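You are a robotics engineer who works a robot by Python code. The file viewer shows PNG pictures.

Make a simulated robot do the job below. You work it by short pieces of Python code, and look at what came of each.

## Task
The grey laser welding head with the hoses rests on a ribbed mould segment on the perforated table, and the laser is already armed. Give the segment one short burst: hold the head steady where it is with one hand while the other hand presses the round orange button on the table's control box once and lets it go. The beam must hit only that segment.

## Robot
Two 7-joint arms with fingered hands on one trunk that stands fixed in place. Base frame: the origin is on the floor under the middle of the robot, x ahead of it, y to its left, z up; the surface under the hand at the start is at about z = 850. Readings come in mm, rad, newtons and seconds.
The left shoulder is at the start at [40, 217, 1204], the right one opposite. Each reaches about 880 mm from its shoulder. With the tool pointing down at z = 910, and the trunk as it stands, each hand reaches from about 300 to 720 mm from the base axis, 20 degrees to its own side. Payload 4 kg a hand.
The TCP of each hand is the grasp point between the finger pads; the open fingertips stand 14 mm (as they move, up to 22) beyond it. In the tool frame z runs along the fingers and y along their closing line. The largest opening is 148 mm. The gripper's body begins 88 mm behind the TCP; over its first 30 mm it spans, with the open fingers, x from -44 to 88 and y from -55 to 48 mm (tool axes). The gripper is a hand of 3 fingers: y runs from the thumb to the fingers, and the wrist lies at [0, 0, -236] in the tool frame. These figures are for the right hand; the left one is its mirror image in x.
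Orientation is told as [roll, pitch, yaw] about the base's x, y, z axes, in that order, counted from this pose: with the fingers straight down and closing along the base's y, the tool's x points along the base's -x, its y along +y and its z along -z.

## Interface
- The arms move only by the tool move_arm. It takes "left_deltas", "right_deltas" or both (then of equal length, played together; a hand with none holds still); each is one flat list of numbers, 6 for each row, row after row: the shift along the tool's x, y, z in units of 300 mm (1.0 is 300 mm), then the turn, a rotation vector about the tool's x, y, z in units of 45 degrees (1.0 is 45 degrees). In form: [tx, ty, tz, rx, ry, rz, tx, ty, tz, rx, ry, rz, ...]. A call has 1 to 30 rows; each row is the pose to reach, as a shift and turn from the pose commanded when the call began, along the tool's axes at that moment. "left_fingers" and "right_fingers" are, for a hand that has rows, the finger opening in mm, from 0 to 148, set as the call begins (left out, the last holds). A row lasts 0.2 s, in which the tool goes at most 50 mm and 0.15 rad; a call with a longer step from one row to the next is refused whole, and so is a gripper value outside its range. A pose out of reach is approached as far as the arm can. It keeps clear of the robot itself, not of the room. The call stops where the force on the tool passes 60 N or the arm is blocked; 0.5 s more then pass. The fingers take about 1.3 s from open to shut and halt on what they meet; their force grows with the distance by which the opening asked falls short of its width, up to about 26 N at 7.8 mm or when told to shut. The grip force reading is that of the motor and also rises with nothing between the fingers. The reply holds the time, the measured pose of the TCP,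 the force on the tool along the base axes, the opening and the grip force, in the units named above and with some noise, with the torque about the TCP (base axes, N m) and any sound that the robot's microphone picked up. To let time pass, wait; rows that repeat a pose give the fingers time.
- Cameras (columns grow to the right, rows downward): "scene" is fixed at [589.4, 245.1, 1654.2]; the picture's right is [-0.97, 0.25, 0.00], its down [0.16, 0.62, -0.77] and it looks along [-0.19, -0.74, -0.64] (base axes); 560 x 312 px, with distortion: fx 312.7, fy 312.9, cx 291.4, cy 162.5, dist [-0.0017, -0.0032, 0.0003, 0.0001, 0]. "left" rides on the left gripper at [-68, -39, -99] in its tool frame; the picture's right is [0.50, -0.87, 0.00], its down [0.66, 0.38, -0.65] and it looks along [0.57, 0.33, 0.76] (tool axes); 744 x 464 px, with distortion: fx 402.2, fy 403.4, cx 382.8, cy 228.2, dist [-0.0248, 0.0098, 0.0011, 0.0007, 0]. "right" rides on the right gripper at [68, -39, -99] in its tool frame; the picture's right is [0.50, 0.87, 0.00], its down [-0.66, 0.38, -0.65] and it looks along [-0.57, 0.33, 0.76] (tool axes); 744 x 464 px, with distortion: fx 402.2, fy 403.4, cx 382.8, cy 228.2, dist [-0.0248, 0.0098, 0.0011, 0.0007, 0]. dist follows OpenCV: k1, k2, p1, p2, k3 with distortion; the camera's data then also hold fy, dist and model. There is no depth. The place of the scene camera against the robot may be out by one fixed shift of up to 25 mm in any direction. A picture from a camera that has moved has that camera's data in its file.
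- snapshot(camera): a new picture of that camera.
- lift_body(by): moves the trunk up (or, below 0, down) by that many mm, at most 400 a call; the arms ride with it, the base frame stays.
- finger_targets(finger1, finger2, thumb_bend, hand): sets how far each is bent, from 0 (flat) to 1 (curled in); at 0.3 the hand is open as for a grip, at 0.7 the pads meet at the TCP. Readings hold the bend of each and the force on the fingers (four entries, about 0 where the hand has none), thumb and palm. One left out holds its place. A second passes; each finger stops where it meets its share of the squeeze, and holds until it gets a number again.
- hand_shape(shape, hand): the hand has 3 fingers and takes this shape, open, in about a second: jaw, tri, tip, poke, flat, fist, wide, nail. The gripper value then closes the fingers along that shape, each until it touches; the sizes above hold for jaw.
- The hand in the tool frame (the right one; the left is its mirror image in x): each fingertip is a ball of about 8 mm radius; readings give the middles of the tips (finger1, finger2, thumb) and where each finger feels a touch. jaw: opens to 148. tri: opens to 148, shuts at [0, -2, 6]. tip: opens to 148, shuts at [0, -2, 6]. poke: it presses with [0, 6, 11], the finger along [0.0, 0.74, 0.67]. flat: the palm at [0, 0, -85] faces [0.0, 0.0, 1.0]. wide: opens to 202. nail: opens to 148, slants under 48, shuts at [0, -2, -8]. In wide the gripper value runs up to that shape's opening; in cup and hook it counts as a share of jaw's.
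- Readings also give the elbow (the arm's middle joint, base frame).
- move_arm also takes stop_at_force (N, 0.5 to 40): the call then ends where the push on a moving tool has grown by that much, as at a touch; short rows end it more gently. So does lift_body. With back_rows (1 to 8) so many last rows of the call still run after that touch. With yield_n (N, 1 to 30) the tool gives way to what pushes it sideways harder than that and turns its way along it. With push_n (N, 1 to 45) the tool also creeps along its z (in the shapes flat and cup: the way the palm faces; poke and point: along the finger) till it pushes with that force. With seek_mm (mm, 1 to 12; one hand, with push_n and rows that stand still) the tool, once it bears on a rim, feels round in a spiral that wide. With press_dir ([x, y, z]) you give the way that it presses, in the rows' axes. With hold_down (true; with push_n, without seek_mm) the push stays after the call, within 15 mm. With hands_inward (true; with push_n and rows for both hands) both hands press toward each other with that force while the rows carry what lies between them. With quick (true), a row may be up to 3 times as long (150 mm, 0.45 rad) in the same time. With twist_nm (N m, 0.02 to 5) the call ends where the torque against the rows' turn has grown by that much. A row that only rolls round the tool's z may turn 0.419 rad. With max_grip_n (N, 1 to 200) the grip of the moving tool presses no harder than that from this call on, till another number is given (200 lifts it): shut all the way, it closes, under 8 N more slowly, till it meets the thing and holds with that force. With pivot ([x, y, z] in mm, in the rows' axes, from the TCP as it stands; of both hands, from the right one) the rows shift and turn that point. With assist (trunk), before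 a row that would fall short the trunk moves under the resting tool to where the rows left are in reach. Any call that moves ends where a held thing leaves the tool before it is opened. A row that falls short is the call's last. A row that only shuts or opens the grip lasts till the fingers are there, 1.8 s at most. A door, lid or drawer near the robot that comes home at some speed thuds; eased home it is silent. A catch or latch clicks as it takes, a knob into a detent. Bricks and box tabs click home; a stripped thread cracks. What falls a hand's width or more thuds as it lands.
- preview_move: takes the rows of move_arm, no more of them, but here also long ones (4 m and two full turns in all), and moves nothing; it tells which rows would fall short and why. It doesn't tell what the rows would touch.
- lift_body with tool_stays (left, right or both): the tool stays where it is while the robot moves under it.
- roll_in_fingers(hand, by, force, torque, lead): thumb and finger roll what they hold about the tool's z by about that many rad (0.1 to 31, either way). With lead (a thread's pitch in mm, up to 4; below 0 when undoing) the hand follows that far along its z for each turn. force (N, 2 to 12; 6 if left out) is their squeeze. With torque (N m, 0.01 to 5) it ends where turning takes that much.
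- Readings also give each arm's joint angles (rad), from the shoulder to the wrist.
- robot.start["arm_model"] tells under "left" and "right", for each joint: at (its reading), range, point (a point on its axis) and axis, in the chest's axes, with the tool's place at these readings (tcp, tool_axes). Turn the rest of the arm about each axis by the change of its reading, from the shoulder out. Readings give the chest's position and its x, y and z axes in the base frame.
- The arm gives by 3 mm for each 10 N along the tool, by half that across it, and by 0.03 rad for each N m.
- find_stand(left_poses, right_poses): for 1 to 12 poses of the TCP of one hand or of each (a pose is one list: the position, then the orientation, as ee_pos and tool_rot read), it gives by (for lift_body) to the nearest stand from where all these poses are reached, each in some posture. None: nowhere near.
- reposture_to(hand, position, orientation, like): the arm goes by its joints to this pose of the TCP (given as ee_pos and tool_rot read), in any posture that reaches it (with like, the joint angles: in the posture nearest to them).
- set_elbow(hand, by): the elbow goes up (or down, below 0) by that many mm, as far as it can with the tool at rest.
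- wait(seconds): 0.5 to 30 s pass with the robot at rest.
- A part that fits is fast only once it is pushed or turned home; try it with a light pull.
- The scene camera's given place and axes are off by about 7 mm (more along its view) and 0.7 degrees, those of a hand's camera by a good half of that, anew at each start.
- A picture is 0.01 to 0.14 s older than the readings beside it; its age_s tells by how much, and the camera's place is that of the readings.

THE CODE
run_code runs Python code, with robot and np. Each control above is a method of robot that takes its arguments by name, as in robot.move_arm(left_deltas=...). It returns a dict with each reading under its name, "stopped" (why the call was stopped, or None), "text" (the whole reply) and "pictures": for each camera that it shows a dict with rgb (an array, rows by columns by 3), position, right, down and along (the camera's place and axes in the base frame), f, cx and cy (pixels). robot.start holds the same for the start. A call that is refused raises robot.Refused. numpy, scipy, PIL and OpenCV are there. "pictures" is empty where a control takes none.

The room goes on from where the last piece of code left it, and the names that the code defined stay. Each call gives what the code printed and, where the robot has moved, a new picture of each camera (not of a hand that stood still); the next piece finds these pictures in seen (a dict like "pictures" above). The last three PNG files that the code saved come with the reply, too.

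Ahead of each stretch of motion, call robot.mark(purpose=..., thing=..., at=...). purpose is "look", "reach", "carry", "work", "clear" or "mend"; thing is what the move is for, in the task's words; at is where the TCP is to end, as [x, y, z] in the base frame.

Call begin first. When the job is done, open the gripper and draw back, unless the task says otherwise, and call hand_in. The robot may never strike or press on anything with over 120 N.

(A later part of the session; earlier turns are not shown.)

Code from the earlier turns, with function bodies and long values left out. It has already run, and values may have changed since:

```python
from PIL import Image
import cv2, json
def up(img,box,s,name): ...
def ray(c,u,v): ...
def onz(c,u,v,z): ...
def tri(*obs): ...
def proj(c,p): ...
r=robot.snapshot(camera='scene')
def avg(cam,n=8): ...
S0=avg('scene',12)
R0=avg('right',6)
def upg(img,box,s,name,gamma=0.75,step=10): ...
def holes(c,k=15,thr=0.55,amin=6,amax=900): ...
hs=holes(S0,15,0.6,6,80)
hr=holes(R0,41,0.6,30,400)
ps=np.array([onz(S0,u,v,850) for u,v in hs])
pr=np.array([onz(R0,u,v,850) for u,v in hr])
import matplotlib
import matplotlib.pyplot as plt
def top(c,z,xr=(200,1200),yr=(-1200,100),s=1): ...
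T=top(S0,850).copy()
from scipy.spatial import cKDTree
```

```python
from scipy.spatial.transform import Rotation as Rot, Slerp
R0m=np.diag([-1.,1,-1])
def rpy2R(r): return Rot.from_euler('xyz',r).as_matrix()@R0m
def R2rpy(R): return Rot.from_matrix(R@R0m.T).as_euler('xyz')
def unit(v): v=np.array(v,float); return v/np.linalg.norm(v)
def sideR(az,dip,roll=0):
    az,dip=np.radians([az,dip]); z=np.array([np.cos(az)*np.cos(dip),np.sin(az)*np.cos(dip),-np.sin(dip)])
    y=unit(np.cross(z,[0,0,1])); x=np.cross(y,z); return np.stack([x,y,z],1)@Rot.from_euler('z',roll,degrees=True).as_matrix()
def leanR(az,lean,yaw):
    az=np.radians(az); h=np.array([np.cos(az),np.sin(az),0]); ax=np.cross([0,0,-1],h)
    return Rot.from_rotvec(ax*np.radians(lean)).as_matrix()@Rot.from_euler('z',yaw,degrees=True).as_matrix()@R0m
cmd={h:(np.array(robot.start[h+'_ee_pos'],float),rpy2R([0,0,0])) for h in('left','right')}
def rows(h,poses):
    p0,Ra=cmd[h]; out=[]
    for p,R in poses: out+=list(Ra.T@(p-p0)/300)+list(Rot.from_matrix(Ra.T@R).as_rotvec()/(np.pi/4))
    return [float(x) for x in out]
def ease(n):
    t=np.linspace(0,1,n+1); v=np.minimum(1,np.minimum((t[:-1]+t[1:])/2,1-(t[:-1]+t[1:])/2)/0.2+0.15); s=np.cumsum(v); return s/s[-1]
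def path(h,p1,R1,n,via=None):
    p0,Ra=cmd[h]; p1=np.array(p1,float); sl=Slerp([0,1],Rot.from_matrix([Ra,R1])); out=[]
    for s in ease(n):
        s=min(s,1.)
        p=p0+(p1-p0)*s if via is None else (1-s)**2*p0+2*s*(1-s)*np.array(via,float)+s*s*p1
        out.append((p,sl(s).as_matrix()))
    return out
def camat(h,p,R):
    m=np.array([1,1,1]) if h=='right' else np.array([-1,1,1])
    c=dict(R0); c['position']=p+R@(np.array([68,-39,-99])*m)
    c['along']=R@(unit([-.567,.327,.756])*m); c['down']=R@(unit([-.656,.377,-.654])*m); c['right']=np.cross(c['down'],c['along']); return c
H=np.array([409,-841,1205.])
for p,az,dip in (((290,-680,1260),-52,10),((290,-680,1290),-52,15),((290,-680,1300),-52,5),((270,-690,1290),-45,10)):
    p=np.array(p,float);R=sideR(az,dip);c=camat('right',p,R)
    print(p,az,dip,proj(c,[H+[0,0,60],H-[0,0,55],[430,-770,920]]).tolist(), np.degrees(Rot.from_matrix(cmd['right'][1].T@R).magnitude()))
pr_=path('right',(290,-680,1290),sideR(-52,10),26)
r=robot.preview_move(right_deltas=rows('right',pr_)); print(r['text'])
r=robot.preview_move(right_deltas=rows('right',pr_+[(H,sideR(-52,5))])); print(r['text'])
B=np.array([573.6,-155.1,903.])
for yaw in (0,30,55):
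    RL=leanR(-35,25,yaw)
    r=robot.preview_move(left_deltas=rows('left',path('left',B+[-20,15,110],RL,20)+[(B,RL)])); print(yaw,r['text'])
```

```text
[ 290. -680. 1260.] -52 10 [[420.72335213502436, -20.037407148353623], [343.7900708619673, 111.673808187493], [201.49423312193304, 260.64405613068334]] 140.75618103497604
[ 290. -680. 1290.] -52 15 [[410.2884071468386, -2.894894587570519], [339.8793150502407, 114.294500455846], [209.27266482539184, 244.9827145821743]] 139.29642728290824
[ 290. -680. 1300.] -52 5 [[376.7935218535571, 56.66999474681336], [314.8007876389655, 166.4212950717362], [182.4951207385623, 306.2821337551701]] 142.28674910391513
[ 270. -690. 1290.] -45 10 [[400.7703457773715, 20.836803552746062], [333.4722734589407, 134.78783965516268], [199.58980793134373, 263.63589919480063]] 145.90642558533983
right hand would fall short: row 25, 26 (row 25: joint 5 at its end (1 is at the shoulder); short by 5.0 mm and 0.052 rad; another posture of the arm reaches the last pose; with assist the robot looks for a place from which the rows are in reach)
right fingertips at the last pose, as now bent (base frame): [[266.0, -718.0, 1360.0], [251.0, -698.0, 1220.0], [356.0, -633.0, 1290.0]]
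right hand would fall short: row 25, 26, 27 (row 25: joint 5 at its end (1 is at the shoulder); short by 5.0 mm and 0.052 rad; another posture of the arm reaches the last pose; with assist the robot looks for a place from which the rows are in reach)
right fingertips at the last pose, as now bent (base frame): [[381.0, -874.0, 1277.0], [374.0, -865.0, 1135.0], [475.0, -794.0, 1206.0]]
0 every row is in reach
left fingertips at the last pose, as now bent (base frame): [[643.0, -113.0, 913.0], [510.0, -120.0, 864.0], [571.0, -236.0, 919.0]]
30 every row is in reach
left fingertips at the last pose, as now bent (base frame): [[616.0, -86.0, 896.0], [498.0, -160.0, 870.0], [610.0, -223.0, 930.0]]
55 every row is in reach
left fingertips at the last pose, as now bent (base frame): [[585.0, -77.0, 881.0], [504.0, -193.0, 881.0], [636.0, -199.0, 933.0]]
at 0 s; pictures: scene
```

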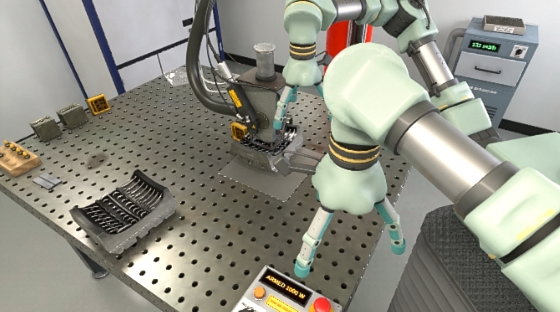

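```python
from scipy.optimize import least_squares
AM=robot.start['arm_model']; CP=np.array(robot.start['chest position']); CA=np.array(robot.start['chest axes']).T
def fk(h,q,pts=False):
    m=AM[h]; R=np.eye(3); t=np.zeros(3); Ps=[]
    for qi,a0,p,ax in zip(q,m['at'],m['point'],m['axis']):
        p=np.array(p); Ps.append(CP+CA@(R@p+t)); Ri=Rot.from_rotvec(unit(ax)*(qi-a0)).as_matrix()
        t=R@(p-Ri@p)+t; R=R@Ri
    out=(CP+CA@(R@np.array(m['tcp'])+t), CA@R@np.array(m['tool_axes']).T)
    return out+(np.array(Ps),) if pts else out
for h in('left','right'):
    p,R=fk(h,robot.start[h+'_joint angles']); print(p,np.round(R,3).tolist())
def ik(h,p,R,q0,w=0.02):
    lo,hi=np.array(AM[h]['range']).T
    def f(q):
        a,b=fk(h,q); return np.r_[(a-p)/100,Rot.from_matrix(R.T@b).as_rotvec()*3,w*(q-q0)]
    s=least_squares(f,np.clip(q0,lo+1e-3,hi-1e-3),bounds=(lo,hi)); return s.x,np.linalg.norm(s.fun[:6])
np.set_printoptions(precision=2,suppress=True,linewidth=160)
q=np.array(robot.start['right_joint angles'])
for p,R in pr_[::2]+[pr_[-1],(H,sideR(-52,5))]:
    q,e=ik('right',p,R,q); print(p,q,round(e,3),fk('right',q,True)[2][3])
rng=np.random.default_rng(0); lo,hi=np.array(AM['right']['range']).T
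print('solutions at grasp')
for i in range(25):
    q,e=ik('right',H,sideR(-52,5),rng.uniform(lo,hi),0.003)
    if e<0.02: print(q,fk('right',q,True)[2][3])
```

```text
[ 446.8  -18.9 1264.4] [[-1.0, 0.001, 0.003], [0.001, 1.0, -0.001], [-0.003, -0.001, -1.0]]
[ 391.6 -432.6 1228.4] [[-1.0, 0.002, 0.006], [0.002, 1.0, -0.0], [-0.006, -0.0, -1.0]]
[ 396.31 -437.51 1226.61] [-0.23  2.29  0.36  1.61 -1.52  1.95  1.18] 0.0 [ 124.45 -484.59 1438.81]
[ 391.15 -449.28 1229.68] [-0.23  2.33  0.32  1.61 -1.56  1.97  1.07] 0.0 [ 125.3  -475.33 1448.65]
[ 382.35 -469.34 1234.93] [-0.21  2.39  0.26  1.63 -1.63  1.99  0.9 ] 0.0 [ 124.05 -461.2  1463.14]
[ 372.7  -491.36 1240.69] [-0.18  2.44  0.2   1.69 -1.71  1.97  0.75] 0.0 [ 118.49 -449.11 1475.69]
[ 363.05 -513.37 1246.44] [-0.14  2.47  0.13  1.77 -1.81  1.92  0.64] 0.0 [ 108.42 -440.96 1485.1 ]
[ 353.4  -535.39 1252.2 ] [-0.09  2.49  0.07  1.87 -1.91  1.86  0.56] 0.0 [  93.94 -436.53 1491.7 ]
[ 343.75 -557.4  1257.95] [-0.02  2.5  -0.01  1.99 -2.03  1.79  0.49] 0.0 [  75.15 -435.35 1495.52]
[ 334.1  -579.41 1263.7 ] [ 0.06  2.5  -0.11  2.1  -2.18  1.71  0.44] 0.0 [  52.01 -436.89 1496.3 ]
[ 324.45 -601.43 1269.46] [ 0.15  2.5  -0.23  2.21 -2.35  1.61  0.39] 0.0 [  24.27 -440.68 1493.31]
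[ 314.8  -623.44 1275.21] [ 0.27  2.49 -0.39  2.29 -2.54  1.5   0.33] 0.0 [  -8.51 -446.31 1485.26]
[ 305.15 -645.46 1280.97] [ 0.4   2.48 -0.57  2.34 -2.74  1.35  0.26] 0.0 [ -46.44 -452.89 1470.46]
[ 296.35 -665.52 1286.22] [ 0.68  2.37 -0.72  2.33 -2.86  1.29 -0.05] 0.03 [ -99.27 -486.14 1410.  ]
[ 291.19 -677.29 1289.29] [ 0.98  2.26 -0.83  2.3  -2.86  1.27 -0.38] 0.05 [-128.56 -512.73 1340.08]
[ 290. -680. 1290.] [ 1.06  2.24 -0.87  2.29 -2.86  1.27 -0.46] 0.043 [-132.72 -518.22 1321.67]
[ 409. -841. 1205.] [ 2.29  1.81 -1.92  1.53 -2.86  0.84 -0.95] 0.318 [   2.17 -578.63 1157.57]
solutions at grasp
[ 0.09  2.07 -0.75  1.61  2.86  0.82  0.62] [  47.43 -546.61 1363.26]
[1.48 0.43 1.43 1.6  2.66 1.35 3.  ] [ 357.32 -396.92 1177.69]
[ 1.28  1.78 -1.29  1.6   0.41 -0.87 -3.  ] [  -4.4  -580.13 1225.27]
[ 0.63  1.87 -0.89  1.6   0.31 -0.83 -2.67] [   4.15 -572.81 1283.56]
[ 0.92  0.6   1.05  1.6   2.86  1.35 -2.55] [ 275.86 -445.57 1042.21]
[ 0.77  0.68  0.96  1.6   0.52 -1.32  1.54] [ 239.28 -465.28 1022.96]
[ 2.15  1.79 -1.92  1.6   0.49 -0.92  2.98] [   2.09 -579.73 1167.38]
[2.36 0.58 2.06 1.6  2.56 1.07 1.91] [ 255.22 -438.07 1400.09]
[ 0.92  0.6   1.05  1.6   2.86  1.35 -2.55] [ 275.86 -445.57 1042.21]
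[ 0.96  0.59  1.07  1.6   0.47 -1.36  1.3 ] [ 284.68 -440.69 1048.68]
[ 2.46  1.82 -2.12  1.6   0.52 -0.95  2.85] [   9.68 -577.09 1142.49]
[ 1.43  0.44  1.4   1.6   0.3  -1.36  0.69] [ 354.71 -398.95 1163.59]
[ 0.81  0.66  0.98  1.6   0.51 -1.33  1.5 ] [ 247.79 -460.74 1026.44]
[ 0.79  0.67  0.97  1.6   0.52 -1.32  1.52] [ 242.83 -463.39 1024.35]
at 0 s; pictures: none, as the robot has not moved
```

```python
def track(h,p1,R1,q0,n=10,p0=None,Ra=None,w=0.02):
    if p0 is None: p0,Ra=fk(h,q0)
    sl=Slerp([0,1],Rot.from_matrix([Ra,R1])); q=np.array(q0); em=0
    for s in np.linspace(0,1,n+1)[1:]:
        q,e=ik(h,p0+(p1-p0)*s,sl(s).as_matrix(),q,w); em=max(em,e)
    return q,em
qr0=np.array(robot.start['right_joint angles'])
for az in (-90,-75,-60,-45,-30):
    for dip in (0,15,30,45):
        q,e=track('right',H,sideR(az,dip),qr0,6)
        print(az,dip,q,round(e,3),fk('right',q,True)[2][3])
```

```text
-90 0 [-0.73  2.39 -0.39  1.38 -2.71  1.37  0.47] 0.0 [ 231.59 -475.75 1377.57]
-90 15 [-0.55  2.3  -0.28  1.33 -2.49  1.26  0.14] 0.0 [ 189.24 -494.06 1390.53]
-90 30 [-0.49  2.23 -0.14  1.16 -2.19  1.25 -0.27] 0.0 [ 169.26 -507.63 1384.8 ]
-90 45 [-0.58  2.2   0.04  0.85 -1.89  1.36 -0.74] 0.0 [ 181.66 -512.09 1367.44]
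-75 0 [-0.77  2.57 -0.76  1.54 -2.86  1.02  1.14] 0.054 [ 261.25 -433.16 1399.04]
-75 15 [-0.28  2.2  -0.4   1.51 -2.73  1.09  0.2 ] 0.0 [ 123.09 -519.18 1392.94]
-75 30 [-0.22  2.13 -0.25  1.33 -2.3   1.06 -0.33] 0.0 [ 108.25 -529.53 1381.82]
-75 45 [-0.34  2.1  -0.01  1.03 -1.94  1.23 -0.87] 0.0 [ 128.62 -532.69 1366.54]
-60 0 [-0.73  2.57 -0.76  1.48 -2.86  0.83  1.16] 0.708 [ 251.79 -433.16 1409.29]
-60 15 [ 0.1   2.05 -0.55  1.56 -2.86  0.86  0.05] 0.027 [  49.59 -548.62 1358.93]
-60 30 [ 0.06  2.05 -0.4   1.39 -2.25  0.84 -0.53] 0.0 [  57.29 -545.93 1363.85]
-60 45 [-0.14  2.   -0.05  1.08 -1.91  1.14 -1.15] 0.0 [  89.23 -549.82 1348.3 ]
-45 0 [ 2.97  2.03 -2.25  1.55 -2.86  0.79 -1.36] 0.371 [  33.43 -555.09 1062.25]
-45 15 [ 0.39  2.01 -0.78  1.52 -2.86  0.46  0.05] 0.0 [   7.76 -556.67 1337.18]
-45 30 [ 0.34  1.97 -0.54  1.34 -1.96  0.66 -1.  ] 0.0 [  21.57 -559.5  1332.4 ]
-45 45 [ 0.01  1.91 -0.04  1.04 -1.8   1.13 -1.56] 0.0 [  68.15 -562.27 1322.6 ]
-30 0 [ 1.66  1.85 -1.62  1.4  -2.74  0.1  -0.49] 0.287 [ -32.48 -576.23 1195.39]
-30 15 [ 0.49  1.99 -0.91  1.35 -2.74 -0.04  0.07] 0.0 [  -4.16 -560.05 1324.62]
-30 30 [ 0.69  1.82 -0.62  1.18 -1.62  0.79 -1.78] 0.001 [  10.99 -575.04 1275.95]
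-30 45 [-0.02  1.85  0.07  0.87 -1.59  1.19 -2.06] 0.001 [  70.98 -567.34 1305.92]
at 0 s; pictures: none, as the robot has not moved
```

```python
a,e=tri((S0,97,235.5),(R0,230,345.5)); b,e2=tri((S0,166,187.5),(R0,160,251)); print(a,e,b,e2,np.linalg.norm(a-b))
zt=(a[2]+b[2])/2
print('spare far corners',onz(S0,69,210,zt),onz(S0,137,169,zt))
c1,c2,c3=onz(S0,267,152.5,zt),onz(S0,233,141,zt),onz(S0,298,125,zt); print(c1,c2,c3,(c2+c3)/2,np.linalg.norm(c1-c2),np.linalg.norm(c1-c3))
for z in (1130,1150,1170,1190):
    k=[onz(S0,u,v,z) for u,v in((235.5,78),(276,90),(255,66),(265.5,75.5))]; print(z,k, np.linalg.norm(k[0]-k[1]),np.linalg.norm(k[0]-k[2]))
RG=sideR(-70,20); pl=np.array([345,-665,1320.])
print(proj(camat('right',pl,RG),[H+[0,0,60],H-[0,0,55],[430,-770,920]]))
pr_=path('right',pl,RG,22)
r=robot.preview_move(right_deltas=rows('right',pr_+[(H,RG)])); print(r['text'])
q,e=track('right',pl,RG,qr0,12); print(q,e); q,e=track('right',H,RG,q,6); print(q,e)
ql0=np.array(robot.start['left_joint angles'])
for yaw in (-30,0,30,55,90):
    RL=leanR(-35,25,yaw); q,e=track('left',B,RL,ql0,8); print(yaw,q,e,fk('left',q,True)[2][3], camat('left',B,RL)['position'])
```

```text
[ 977.66 -403.36  940.77] [3.6, 3.6] [ 799.77 -548.14  944.46] [4.5, 4.5] 229.39104473945818
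spare far corners [1081.61 -527.94  942.62] [ 905.43 -675.85  942.62]
[ 452.16 -655.13  942.62] [ 565.7  -758.26  942.62] [ 293.14 -804.27  942.62] [ 429.42 -781.27  942.62] 153.38336628219318 218.01094410040503
1130 [array([ 517.9 , -904.83, 1130.  ]), array([ 387.71, -768.82, 1130.  ]), array([ 426.79, -999.04, 1130.  ]), array([ 401.76, -898.22, 1130.  ])] 188.27423058635657 131.06620529233405
1150 [array([ 520.63, -860.95, 1150.  ]), array([ 395.41, -730.14, 1150.  ]), array([ 432.99, -951.57, 1150.  ]), array([ 408.92, -854.6 , 1150.  ])] 181.09093296764783 126.06558700571314
1170 [array([ 523.36, -817.08, 1170.  ]), array([ 403.1 , -691.45, 1170.  ]), array([ 439.2, -904.1, 1170. ]), array([ 416.08, -810.98, 1170.  ])] 173.907635348939 121.0649687190921
1190 [array([ 526.09, -773.21, 1190.  ]), array([ 410.8 , -652.77, 1190.  ]), array([ 445.4 , -856.63, 1190.  ]), array([ 423.23, -767.36, 1190.  ])] 166.72433773023027 116.06435043247126
[[391.69  16.53]
 [328.91 120.5 ]
 [217.45 250.97]]
every row is in reach
right fingertips at the last pose, as now bent (base frame): [[378.0, -882.0, 1271.0], [361.0, -836.0, 1138.0], [485.0, -817.0, 1205.0]]
[ 0.22  2.49 -0.38  2.07 -2.48  1.37 -0.1 ] 8.239932802410078e-05
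[-0.08  2.07 -0.35  1.49 -2.69  1.07 -0.11] 6.717798909037067e-05
-30 [ 1.48 -0.07 -1.73  1.26 -2.29  1.28 -1.01] 7.360999412985151e-05 [ 399.57  161.14 1165.48] [ 573.26 -195.05 1022.79]
0 [ 1.44 -0.06 -1.67  1.26 -2.36  1.33 -0.52] 9.272092040975287e-05 [ 398.4   162.63 1153.99] [ 601.34 -165.91 1025.72]
30 [ 1.4  -0.06 -1.61  1.26 -2.42  1.39 -0.04] 0.00011086486182088935 [ 396.65  163.45 1141.87] [ 612.8  -127.43 1019.81]
55 [ 1.37 -0.06 -1.55  1.26 -2.48  1.44  0.36] 0.00012517903460686517 [ 394.69  163.53 1131.36] [ 607.28  -95.67 1009.21]
90 [ 1.32 -0.07 -1.47  1.26 -2.57  1.51  0.91] 0.0001438363407331353 [ 391.12  162.59 1116.15] [578.87 -63.48 989.74]
at 0 s; pictures: scene
```

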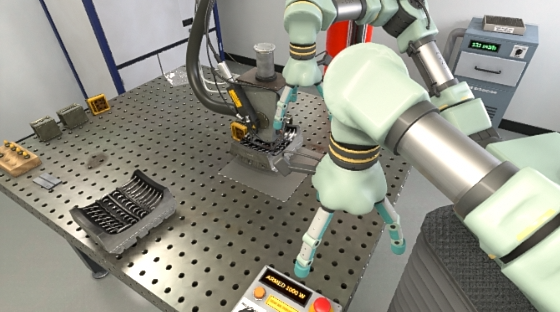

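```python
H=np.array([421,-780,1235.])
RG=sideR(-70,22); pl=np.array([364,-625,1340.])
print(proj(camat('right',pl,RG),[H+[0,0,55],H-[0,0,50],[430,-770,920]]))
q,e=track('right',pl,RG,qr0,12); print(q,e); q,e=track('right',H,RG,q,6); print(q,e)
RL=leanR(-35,25,40); hov=B+[-25,18,105]
print(proj(camat('left',hov,RL),[B]))
n=22
pr_=path('right',pl,RG,n,via=(375,-500,1330)); pl_=path('left',hov,RL,n,via=(530,-110,1200))
r=robot.preview_move(right_deltas=rows('right',pr_),left_deltas=rows('left',pl_)); print(r['text'])
r2=robot.preview_move(right_deltas=rows('right',pr_+[(H,RG)])); print(r2['text'])
def steps(h,ps):
    a=[cmd[h]]+ps; return max(np.linalg.norm(a[i+1][0]-a[i][0]) for i in range(len(ps))),max(Rot.from_matrix(a[i][1].T@a[i+1][1]).magnitude() for i in range(len(ps)))
print(steps('right',pr_),steps('left',pl_))
```

```text
[[394.08  20.53]
 [332.51 119.15]
 [252.17 233.54]]
[ 0.17  2.5  -0.19  2.05 -2.39  1.51 -0.21] 8.32904971266561e-05
[-0.07  2.15 -0.26  1.64 -2.63  1.24 -0.18] 3.549656195610299e-05
[[362.22 103.03]]
every row is in reach
left fingertips at the last pose, as now bent (base frame): [[579.0, -62.0, 995.0], [473.0, -155.0, 979.0], [596.0, -197.0, 1037.0]]
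right fingertips at the last pose, as now bent (base frame): [[334.0, -668.0, 1405.0], [316.0, -618.0, 1273.0], [440.0, -601.0, 1339.0]]
every row is in reach
right fingertips at the last pose, as now bent (base frame): [[391.0, -823.0, 1300.0], [373.0, -773.0, 1168.0], [497.0, -756.0, 1234.0]]
(np.float64(12.635667077938841), 0.11416697792184338) (np.float64(18.90380498885317), 0.043453550417996804)
at 0 s; pictures: scene
```

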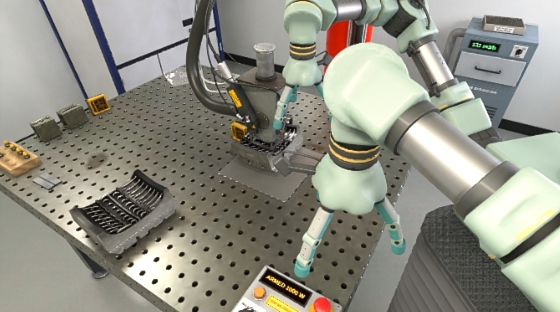

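```python
def show(r,hs=('left','right')):
    print('stopped',r['stopped'],'clock',r['clock'],'chest',r.get('chest position'))
    for h in hs:
        for k in('ee_pos','tool_rot','ft_force','ft_torque','grip_width','gripper_force','bend','finger forces','fingertips','joint angles'):
            if h+'_'+k in r: print(' ',h,k,r[h+'_'+k])
def go(left=None,right=None,**kw):
    a={}
    if left: a['left_deltas']=rows('left',left)
    if right: a['right_deltas']=rows('right',right)
    r=robot.move_arm(**a,**kw)
    for h,ps in(('left',left),('right',right)):
        if ps: cmd[h]=ps[-1] if not r['stopped'] else (np.array(r[h+'_ee_pos'],float),rpy2R(r[h+'_tool_rot']))
    return r
robot.mark(purpose='reach',thing='round orange button',at=[float(x) for x in hov])
r=robot.hand_shape(shape='poke',hand='left'); print(r['text'])
robot.mark(purpose='reach',thing='laser welding head',at=[float(x) for x in pl])
r=go(left=pl_,right=pr_); print(r['text'])
```

```text
clock: 1.6
left_ee_pos: [451.7, -20.0, 1262.6]
left_tool_rot: [0.002, 0.001, 0.0]
left_ft_force: [-0.1, -0.5, -0.5]
left_ft_torque: [0.01, 0.0, 0.01]
left_grip_width: 0.2
left_gripper_force: 0.1
left_shape: poke
left_bend: [0.78, 0.78, 0.95]
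left_finger forces: [0.0, 0.0, 0.1, 0.0, 0.0, 0.1]
left_fingertips: [[-16.3, 8.7, -30.7], [15.3, 9.3, -31.3], [-0.1, 5.1, 3.9]]
left_joint angles: [2.225, 0.103, -1.614, 1.269, -1.744, 2.225, -1.147]
left_elbow: [333.5, 220.9, 1423.6]
right_ee_pos: [397.3, -434.6, 1226.3]
right_tool_rot: [0.001, 0.003, -0.001]
right_ft_force: [-0.3, 0.1, -0.4]
right_ft_torque: [-0.03, 0.0, 0.0]
right_grip_width: 147.9
right_gripper_force: 0.1
right_shape: jaw
right_bend: [0.3, 0.3, 0.3]
right_finger forces: [0.1, 0.0, 0.0, 0.0, 0.0, 0.0]
right_fingertips: [[71.6, 41.2, 5.9], [-71.3, 41.1, 5.8], [0.5, -81.7, 6.5]]
right_joint angles: [-0.211, 2.276, 0.365, 1.637, -1.515, 1.948, 1.223]
right_elbow: [120.3, -485.1, 1437.5]
trunk travel left (down, up): [-375.0, 131.0]
chest position: [3.8, -2.6, 1202.6]
chest axes: [[1.0, 0.0, -0.0038], [0.0, 1.0, 0.0019], [0.0038, -0.0019, 1.0]]
clock: 7.3
left_ee_pos: [547.0, -138.5, 1010.3]
left_tool_rot: [-0.424, -0.105, 0.727]
left_ft_force: [1.1, -0.5, -0.3]
left_ft_torque: [0.03, -0.01, 0.01]
left_grip_width: 0.2
left_gripper_force: 0.1
left_shape: poke
left_bend: [0.78, 0.78, 0.89]
left_finger forces: [0.0, 0.1, 0.0, 0.0, 0.0, 0.1]
left_fingertips: [[-16.3, 10.8, -32.2], [16.4, 10.2, -32.1], [0.4, 0.0, 6.2]]
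left_joint angles: [1.625, 0.026, -1.573, 1.503, -2.311, 1.539, 0.204]
left_elbow: [407.8, 195.1, 1224.7]
right_ee_pos: [360.8, -623.2, 1340.8]
right_tool_rot: [-0.003, 1.187, 1.912]
right_ft_force: [0.0, 0.6, 0.0]
right_ft_torque: [0.0, 0.01, 0.01]
right_grip_width: 147.9
right_gripper_force: 0.0
right_shape: jaw
right_bend: [0.3, 0.3, 0.3]
right_finger forces: [0.1, 0.0, 0.0, 0.1, 0.1, 0.1]
right_fingertips: [[71.6, 41.2, 5.9], [-71.3, 41.1, 5.8], [0.5, -81.7, 6.5]]
right_joint angles: [0.232, 2.32, -0.047, 2.072, -2.587, 1.819, -0.436]
right_elbow: [10.7, -485.6, 1450.7]
left joints allow a turn about the tool's z of: [3.316, -3.142]
right joints allow a turn about the tool's z of: [3.665, -2.793]
trunk travel left (down, up): [-375.0, 131.0]
chest position: [3.3, -2.7, 1202.8]
chest axes: [[1.0, 0.0, -0.0034], [0.0, 1.0, 0.002], [0.0034, -0.002, 1.0]]
at 7 s; pictures: scene, right, left
```

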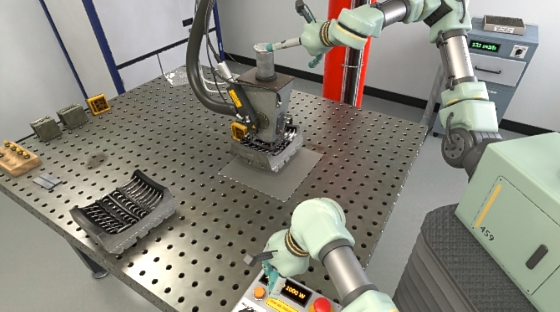

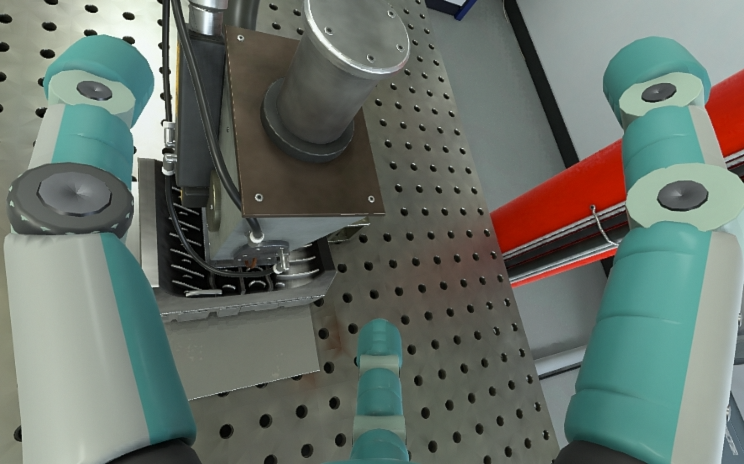

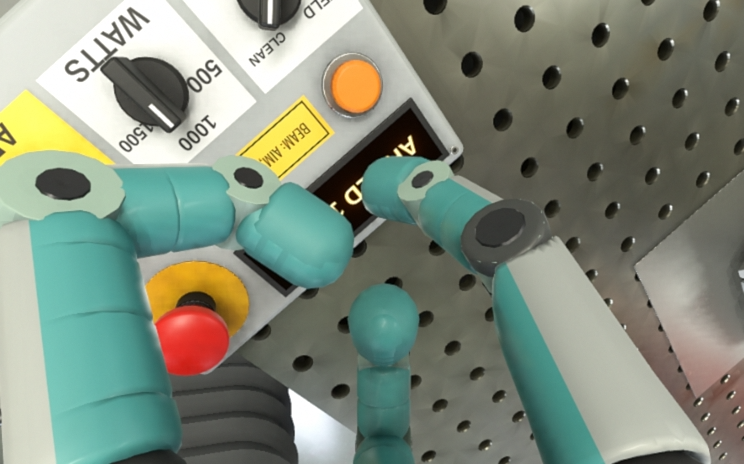

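```python
S1=avg('scene',10);R1=avg('right',5);L1=avg('left',5); st1=r
upg(R1['rgb'],(140,0,430,330),4,'a.png',step=20)
upg(S1['rgb'],(205,30,325,180),8,'b.png')
upg(L1['rgb'],(200,0,480,220),4,'c.png',gamma=1,step=20)
for c in(R1,L1): print(c['position'],c['along'],c['right'])
```

```text
[ 375.7 -546.9 1442.7] [-0.14 -0.57 -0.81] [-0.75 -0.47  0.46]
[ 587.   -96.4 1124.1] [-0.35 -0.32 -0.88] [ 0.12 -0.95  0.3 ]
at 7 s; pictures: a.png, b.png, c.png
```

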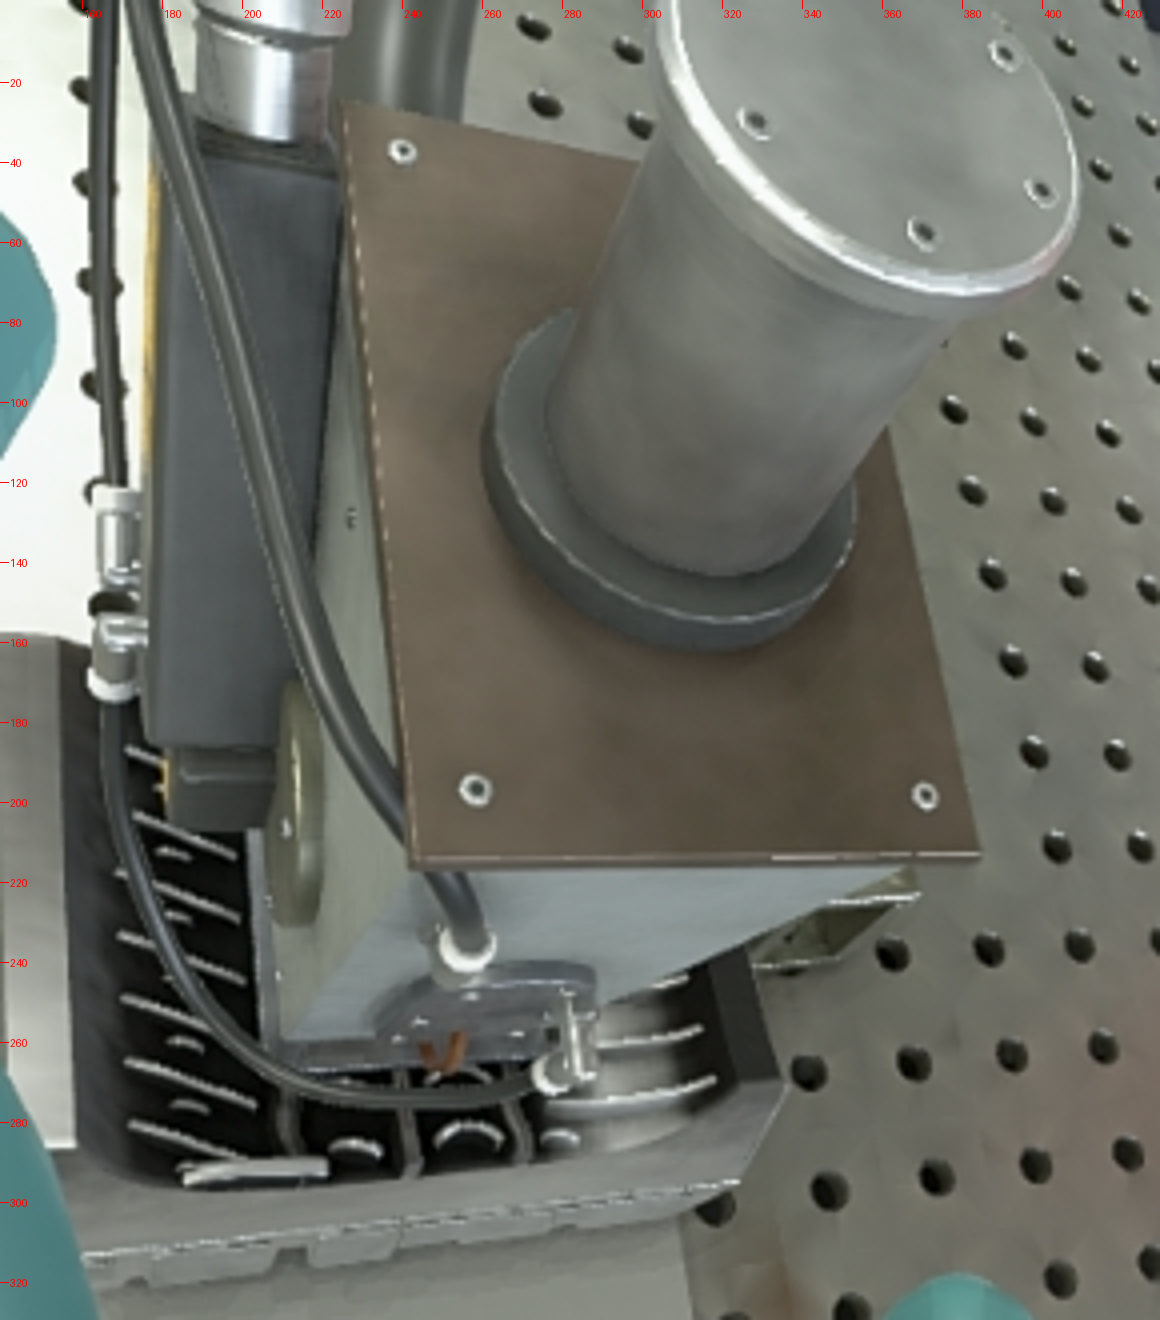

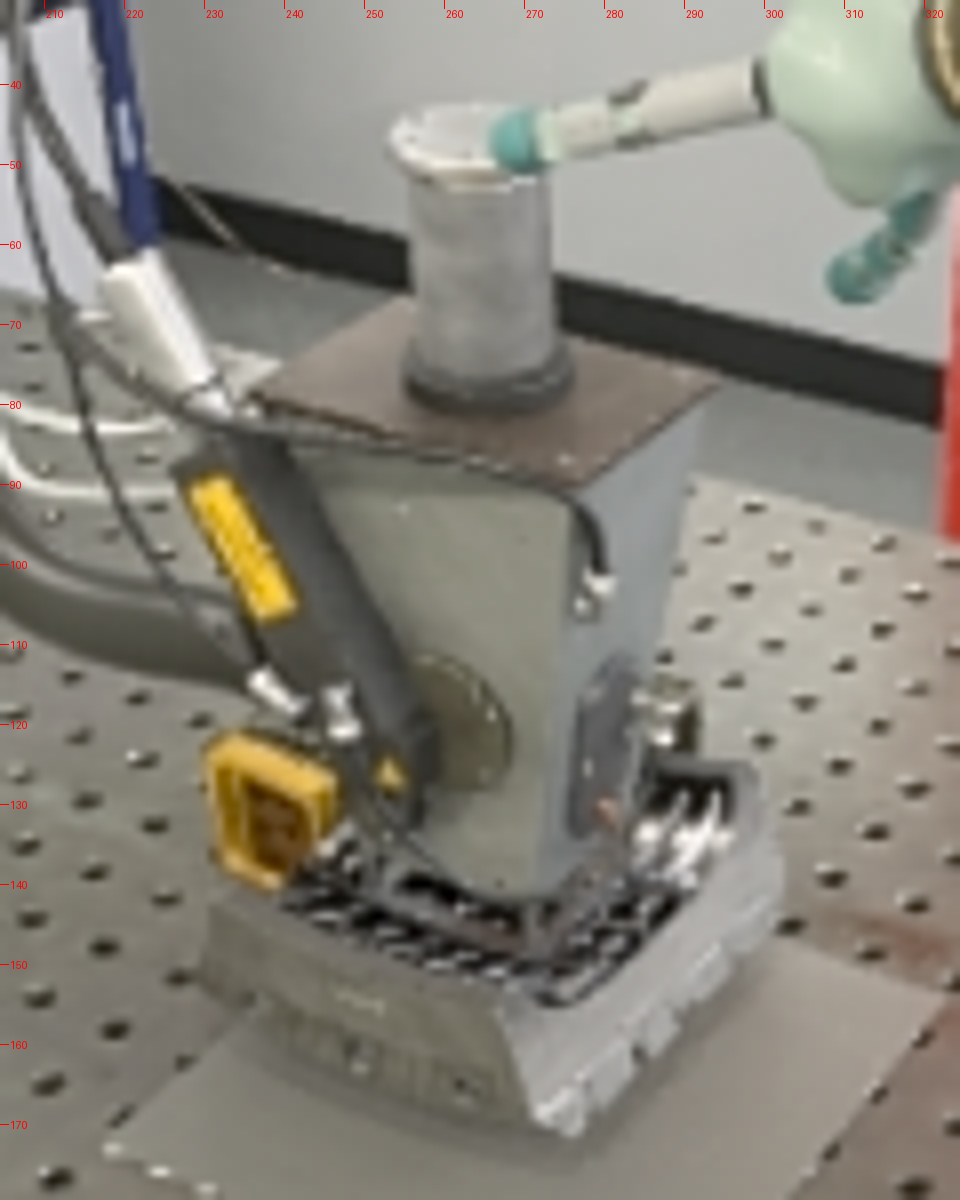

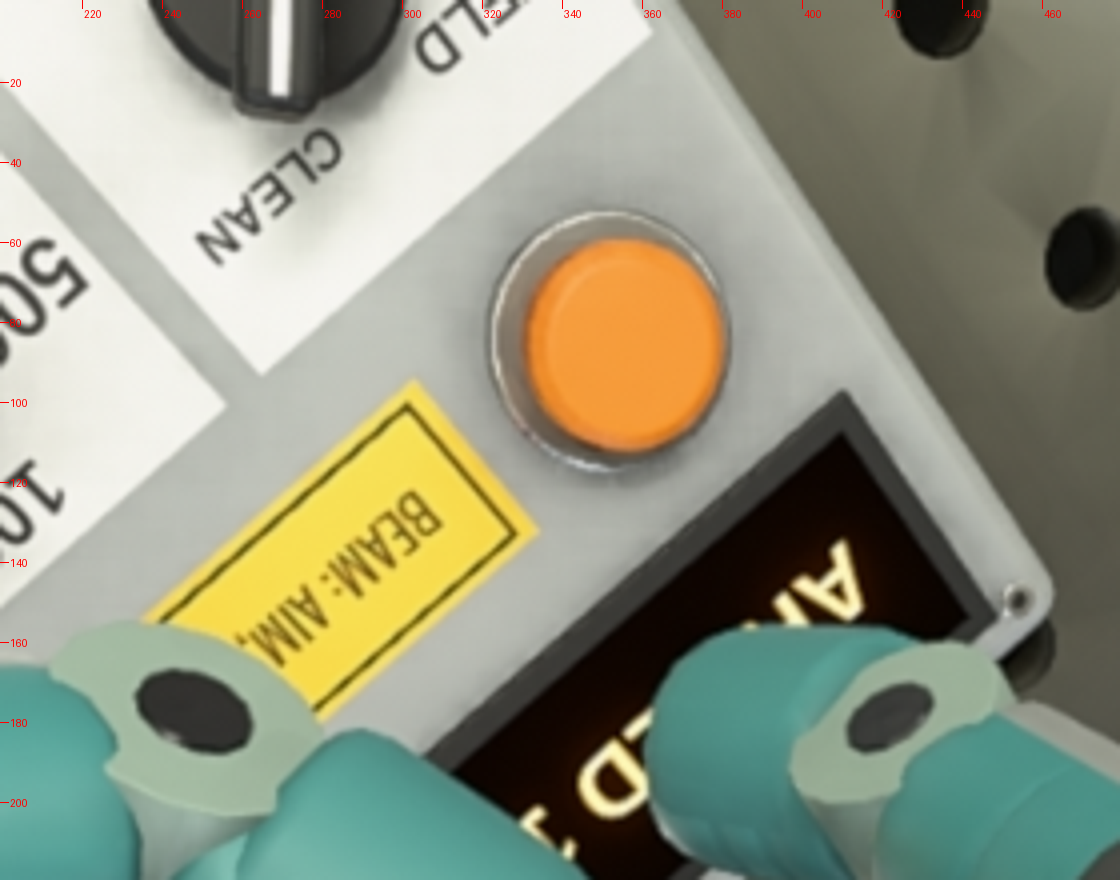

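```python
k=[tri((S1,276.8,89.8),(R1,242,213.7)),tri((S1,294.8,76.3),(R1,384,212.8)),tri((S1,235.5,78),(R1,225,24.5))]
for x in k: print(x)
print('centre',(k[1][0]+k[2][0])/2)
print('button L-R',tri((L1,357,85.5),(R0,490.3,233.7)),' L-S',tri((L1,357,85.5),(S0,259.3,292)))
# bundle: camera mount errors + hole grid
def adj(c,e,own=True):
    c=dict(c); A=np.stack([c['right'],c['down'],c['along']],1); c['position']=c['position']+A@e[:3]
    A=A@Rot.from_rotvec(e[3:]).as_matrix(); c['right'],c['down'],c['along']=A.T; return c
views=[('S',S1,holes(S1,15,0.6,6,80)),('R',R0,hr),('R',R1,holes(R1,31,0.55,20,300)),('L',L1,holes(L1,61,0.55,40,900))]
g0=np.array([ps[np.argmin(np.linalg.norm(ps[:,:2]-[595,-390],axis=1))][0],ps[np.argmin(np.linalg.norm(ps[:,:2]-[595,-390],axis=1))][1],845,np.pi/4])
def grid(g,ij): 
    c,s=np.cos(g[3]),np.sin(g[3]); return np.c_[g[0]+50*(c*ij[:,0]-s*ij[:,1]),g[1]+50*(s*ij[:,0]+c*ij[:,1]),np.full(len(ij),g[2])]
def assoc(c,uv,g,tol):
    p=np.array([onz(c,u,v,g[2]) for u,v in uv]); cs,s=np.cos(g[3]),np.sin(g[3]); d=p[:,:2]-g[:2]
    ij=np.c_[cs*d[:,0]+s*d[:,1],-s*d[:,0]+cs*d[:,1]]/50; ok=(np.linalg.norm(ij-np.round(ij),axis=1)*50<tol)&(np.linalg.norm(p-c['position'],axis=1)<(1400 if c['rgb'].shape[0]<400 else 950))
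    return uv[ok],np.round(ij[ok])
pts={'c1':[('S',S1,276.8,89.8),('R',R1,242,213.7)],'c2':[('S',S1,294.8,76.3),('R',R1,384,212.8)],'c3':[('S',S1,235.5,78),('R',R1,225,24.5)],
 'btn':[('L',L1,357,85.5),('R',R0,490.3,233.7),('S',S0,259.3,292)],'disp':[('L',L1,410.3,96.5),('R',R0,471,219.6),('S',S0,258.3,280.3)],
 'lab':[('L',L1,303.2,94),('R',R0,506,233.2)],'wl':[('L',L1,362.5,7.5),('R',R0,471,245.8)]}
def tipw(st,h,i): return np.array(st[h+'_ee_pos'])+rpy2R(st[h+'_tool_rot'])@np.array(st[h+'_fingertips'][i])
known=[(S1,tipw(st1,'right',2),(268.8,47)),(S1,tipw(st1,'right',1),(311.2,64.3)),(S0,tipw(robot.start,'right',1),(276.8,124.8))]
print([(proj(c,p),uv) for c,p,uv in known])
def bundle(views,pts,x=None):
    names=list(pts); X=np.concatenate([tri(*[o[1:] for o in pts[n]])[0] for n in names])
    x=np.r_[np.zeros(18),g0,X] if x is None else np.r_[x[:22],X]
    for tol in (14,9,6):
        E=dict(S=x[:6],R=x[6:12],L=x[12:18]); A=[(t,c)+assoc(adj(c,E[t]),uv,x[18:22],tol) for t,c,uv in views]
        def f(x):
            E=dict(S=x[:6],R=x[6:12],L=x[12:18]); out=[x[:3]/12,x[3:6]/.01,x[6:9]/3,x[9:12]/.007,x[12:15]/3,x[15:18]/.007]
            for t,c,uv,ij in A:
                if len(uv): out.append((proj(adj(c,E[t]),grid(x[18:22],ij))-uv).ravel()/2.5)
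            for i,n in enumerate(names):
                for t,c,u,v in pts[n]: out.append((proj(adj(c,E[t]),x[22+3*i:25+3*i])[0]-[u,v])/1.0)
            for c,p,uv in known: out.append((proj(adj(c,E['S']),p)[0]-uv)/1.0)
            return np.concatenate(out)
        s=least_squares(f,x,loss='soft_l1',x_scale='jac'); x=s.x
    print([len(a[2]) for a in A],np.sqrt(np.mean(s.fun**2))); print('S',x[:3],np.degrees(x[3:6]),'R',x[6:9],np.degrees(x[9:12]),'L',x[12:15],np.degrees(x[15:18]),'grid',x[18:21],np.degrees(x[21]))
    W={n:x[22+3*i:25+3*i] for i,n in enumerate(names)}
    for n in W: print(n,W[n])
    return x,W
xb,W=bundle(views,pts); print((W['c2']+W['c3'])/2)
```

```text
(array([ 410.62, -659.75, 1188.58]), [4.0, 4.0])
(array([ 332.66, -734.75, 1191.78]), [5.5, 5.5])
(array([ 526.66, -774.76, 1190.18]), [1.0, 1.0])
centre [ 429.66 -754.76 1190.98]
button L-R (array([ 580.91, -152.84,  899.63]), [1.1, 1.1])  L-S (array([ 576.28, -150.92,  909.49]), [5.8, 5.8])
[(array([[267.88,  50.05]]), (268.8, 47)), (array([[308.89,  66.53]]), (311.2, 64.3)), (array([[274.73, 128.61]]), (276.8, 124.8))]
[143, 92, 110, 47] 0.2926560494242392
S [-7.74 10.21  4.53] [0.18 0.02 0.19] R [-0.15  1.56 -4.11] [-0.49  0.31 -0.03] L [-2.09  1.06 -0.28] [-0.13  0.06  0.19] grid [ 602.37 -388.64  848.39] 44.92898034929216
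c1 [ 413.23 -663.39 1177.54]
c2 [ 331.99 -743.48 1179.16]
c3 [ 531.68 -784.02 1178.07]
btn [ 580.36 -149.77  907.73]
disp [ 577.7  -183.85  899.5 ]
lab [ 572.87 -123.41  899.02]
wl [ 618.51 -151.23  898.37]
[ 431.84 -763.75 1178.61]
at 7 s; pictures: none, as the robot has not moved
```

```python
Ra=adj(R1,xb[6:12]); Sa=adj(S1,xb[:6])
cv=lambda L:np.array([(140+x/4-.5,y/4-.5) for x,y in L])
base=cv([(484,440),(490,490),(520,555),(580,612),(650,643),(720,651),(790,630),(835,585),(855,520)])
basetop=cv([(497,420),(510,480),(560,555),(640,605),(720,619),(790,603),(840,560)])
neck=cv([(548,420),(560,470),(600,525),(660,564),(725,575),(780,560),(815,525)])
topc=cv([(680,20),(700,85),(750,160),(820,228),(900,270),(975,281),(1040,252),(1072,190),(1060,110),(1020,40)])
def circ(uv,z):
    p=np.array([onz(Ra,u,v,z)[:2] for u,v in uv]); s=least_squares(lambda x:np.linalg.norm(p-x[:2],axis=1)-x[2],np.r_[p.mean(0),30]); return s.x,np.abs(s.fun).max()
print('base',circ(base,1178.5))
for z in (1186,1190,1194): print(z,circ(basetop,z),circ(neck,z))
for z in (1265,1275,1285,1295): print(z,circ(topc,z),onz(Sa,264,46.3,z))
sil=cv([(575,310),(610,225),(650,140),(830,510),(890,420),(950,325)])
for u,v in sil:
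    o,d=ray(Ra,u,v); n=unit(np.cross(d,[0,0,1])); print((np.array([431.8,-763.7,0])-o)@n)
```

```text
base (array([ 429.17, -765.41,   39.89]), np.float64(1.200508275399848))
1186 (array([ 430.18, -764.85,   37.42]), np.float64(0.5564818360493575)) (array([ 430.23, -767.81,   29.17]), np.float64(0.33356867320758))
1190 (array([ 429.34, -761.44,   36.84]), np.float64(0.547900117657278)) (array([ 429.39, -764.35,   28.72]), np.float64(0.328424583585889))
1194 (array([ 428.49, -758.02,   36.27]), np.float64(0.5393183996633013)) (array([ 428.54, -760.89,   28.27]), np.float64(0.32328049404259573))
1265 (array([ 435.51, -791.03,   38.23]), np.float64(1.461863865033024)) [ 420.6 -818.6 1265. ]
1275 (array([ 432.18, -777.31,   36.11]), np.float64(1.3808203572209976)) [ 425.28 -790.47 1275.  ]
1285 (array([ 428.85, -763.58,   33.99]), np.float64(1.2997768498134405)) [ 429.96 -762.34 1285.  ]
1295 (array([ 425.51, -749.85,   31.87]), np.float64(1.218733341392305)) [ 434.63 -734.2  1295.  ]
27.928120219010168
27.885114086283345
27.14264702791369
-31.845435188913083
-31.28622649093903
-30.303340982267294
at 7 s; pictures: none, as the robot has not moved
```

```python
def toolray(c,st,h,u,v):
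    o,d=ray(c,u,v); R=rpy2R(st[h+'_tool_rot']); return R.T@(o-st[h+'_ee_pos']),R.T@d
for w in (9,11,13):
    print('w',w)
    for uv in((95,90),(75,192)):
        o,d=toolray(R1,st1,'right',*uv); print(' R thumb',o+d*(w-o[0])/d[0])
    for uv in((423,179),(498,228)):
        o,d=toolray(L1,st1,'left',*uv); print(' L thumb',o+d*(-w-o[0])/d[0])
    n=np.array([-.5,-.866,0]); e=np.array([-.866,.5,0])
    for uv in((247,178),(63,183)):
        o,d=toolray(L1,st1,'left',*uv); p=o+d*(w-o@n)/(d@n); print(' L finger',p@e,p[2])
# link half width from far finger (symmetric plane)
o,d=toolray(R1,st1,'right',358,345);o2,d2=toolray(R1,st1,'right',402,345); D=np.linalg.norm(np.array([-71.3,41.1,5.8])-o); print('tip width',np.linalg.norm(d-d2)*D)
upg(S1['rgb'],(255,0,345,80),12,'a.png')
upg(R1['rgb'],(0,0,744,464),2,'b.png',step=50)
q1=np.array(st1['right_joint angles'])
for az,dip,tz in((-70,22,1233),(-65,30,1233),(-60,30,1233),(-55,60,1250),(-55,65,1250)):
    print(az,dip,track('right',np.array([429.5,-764.3,tz]),sideR(az,dip),q1,6))
```

```text
w 9
 R thumb [  9.   -77.23 -15.07]
 R thumb [  9.   -65.48 -44.77]
 L thumb [ -9.   -17.5   -4.78]
 L thumb [ -9.   -32.8  -34.78]
 L finger 41.9095906675791 -22.480004727042626
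 L finger 68.46680977399085 -43.7287739164914
w 11
 R thumb [ 11.   -75.99 -17.88]
 R thumb [ 11.   -64.64 -46.6 ]
 L thumb [-11.   -18.24  -7.91]
 L thumb [-11.   -33.03 -36.92]
 L finger 41.85776400491004 -25.04927574260543
 L finger 67.5305413883244 -45.590391846910485
w 13
 R thumb [ 13.   -74.76 -20.69]
 R thumb [ 13.   -63.79 -48.43]
 L thumb [-13.   -18.97 -11.05]
 L thumb [-13.   -33.25 -39.07]
 L finger 41.80593734224097 -27.618546758168222
 L finger 66.59427300265796 -47.45200977732957
tip width 20.37092152688117
-70 22 (array([-0.05,  2.  , -0.06,  1.67, -2.8 ,  1.49, -0.39]), np.float64(5.058611536449123e-05))
-65 30 (array([ 0.03,  1.97, -0.04,  1.6 , -2.59,  1.41, -0.61]), np.float64(6.558271047017939e-05))
-60 30 (array([ 0.15,  1.93, -0.11,  1.61, -2.57,  1.35, -0.69]), np.float64(6.329638157574359e-05))
-55 60 (array([-0.35,  2.12,  0.28,  0.88, -1.81,  1.59, -1.54]), np.float64(0.00039333299802376626))
-55 65 (array([-0.5 ,  2.17,  0.33,  0.65, -1.72,  1.71, -1.74]), np.float64(0.000722991696739706))
at 7 s; pictures: a.png, b.png
```

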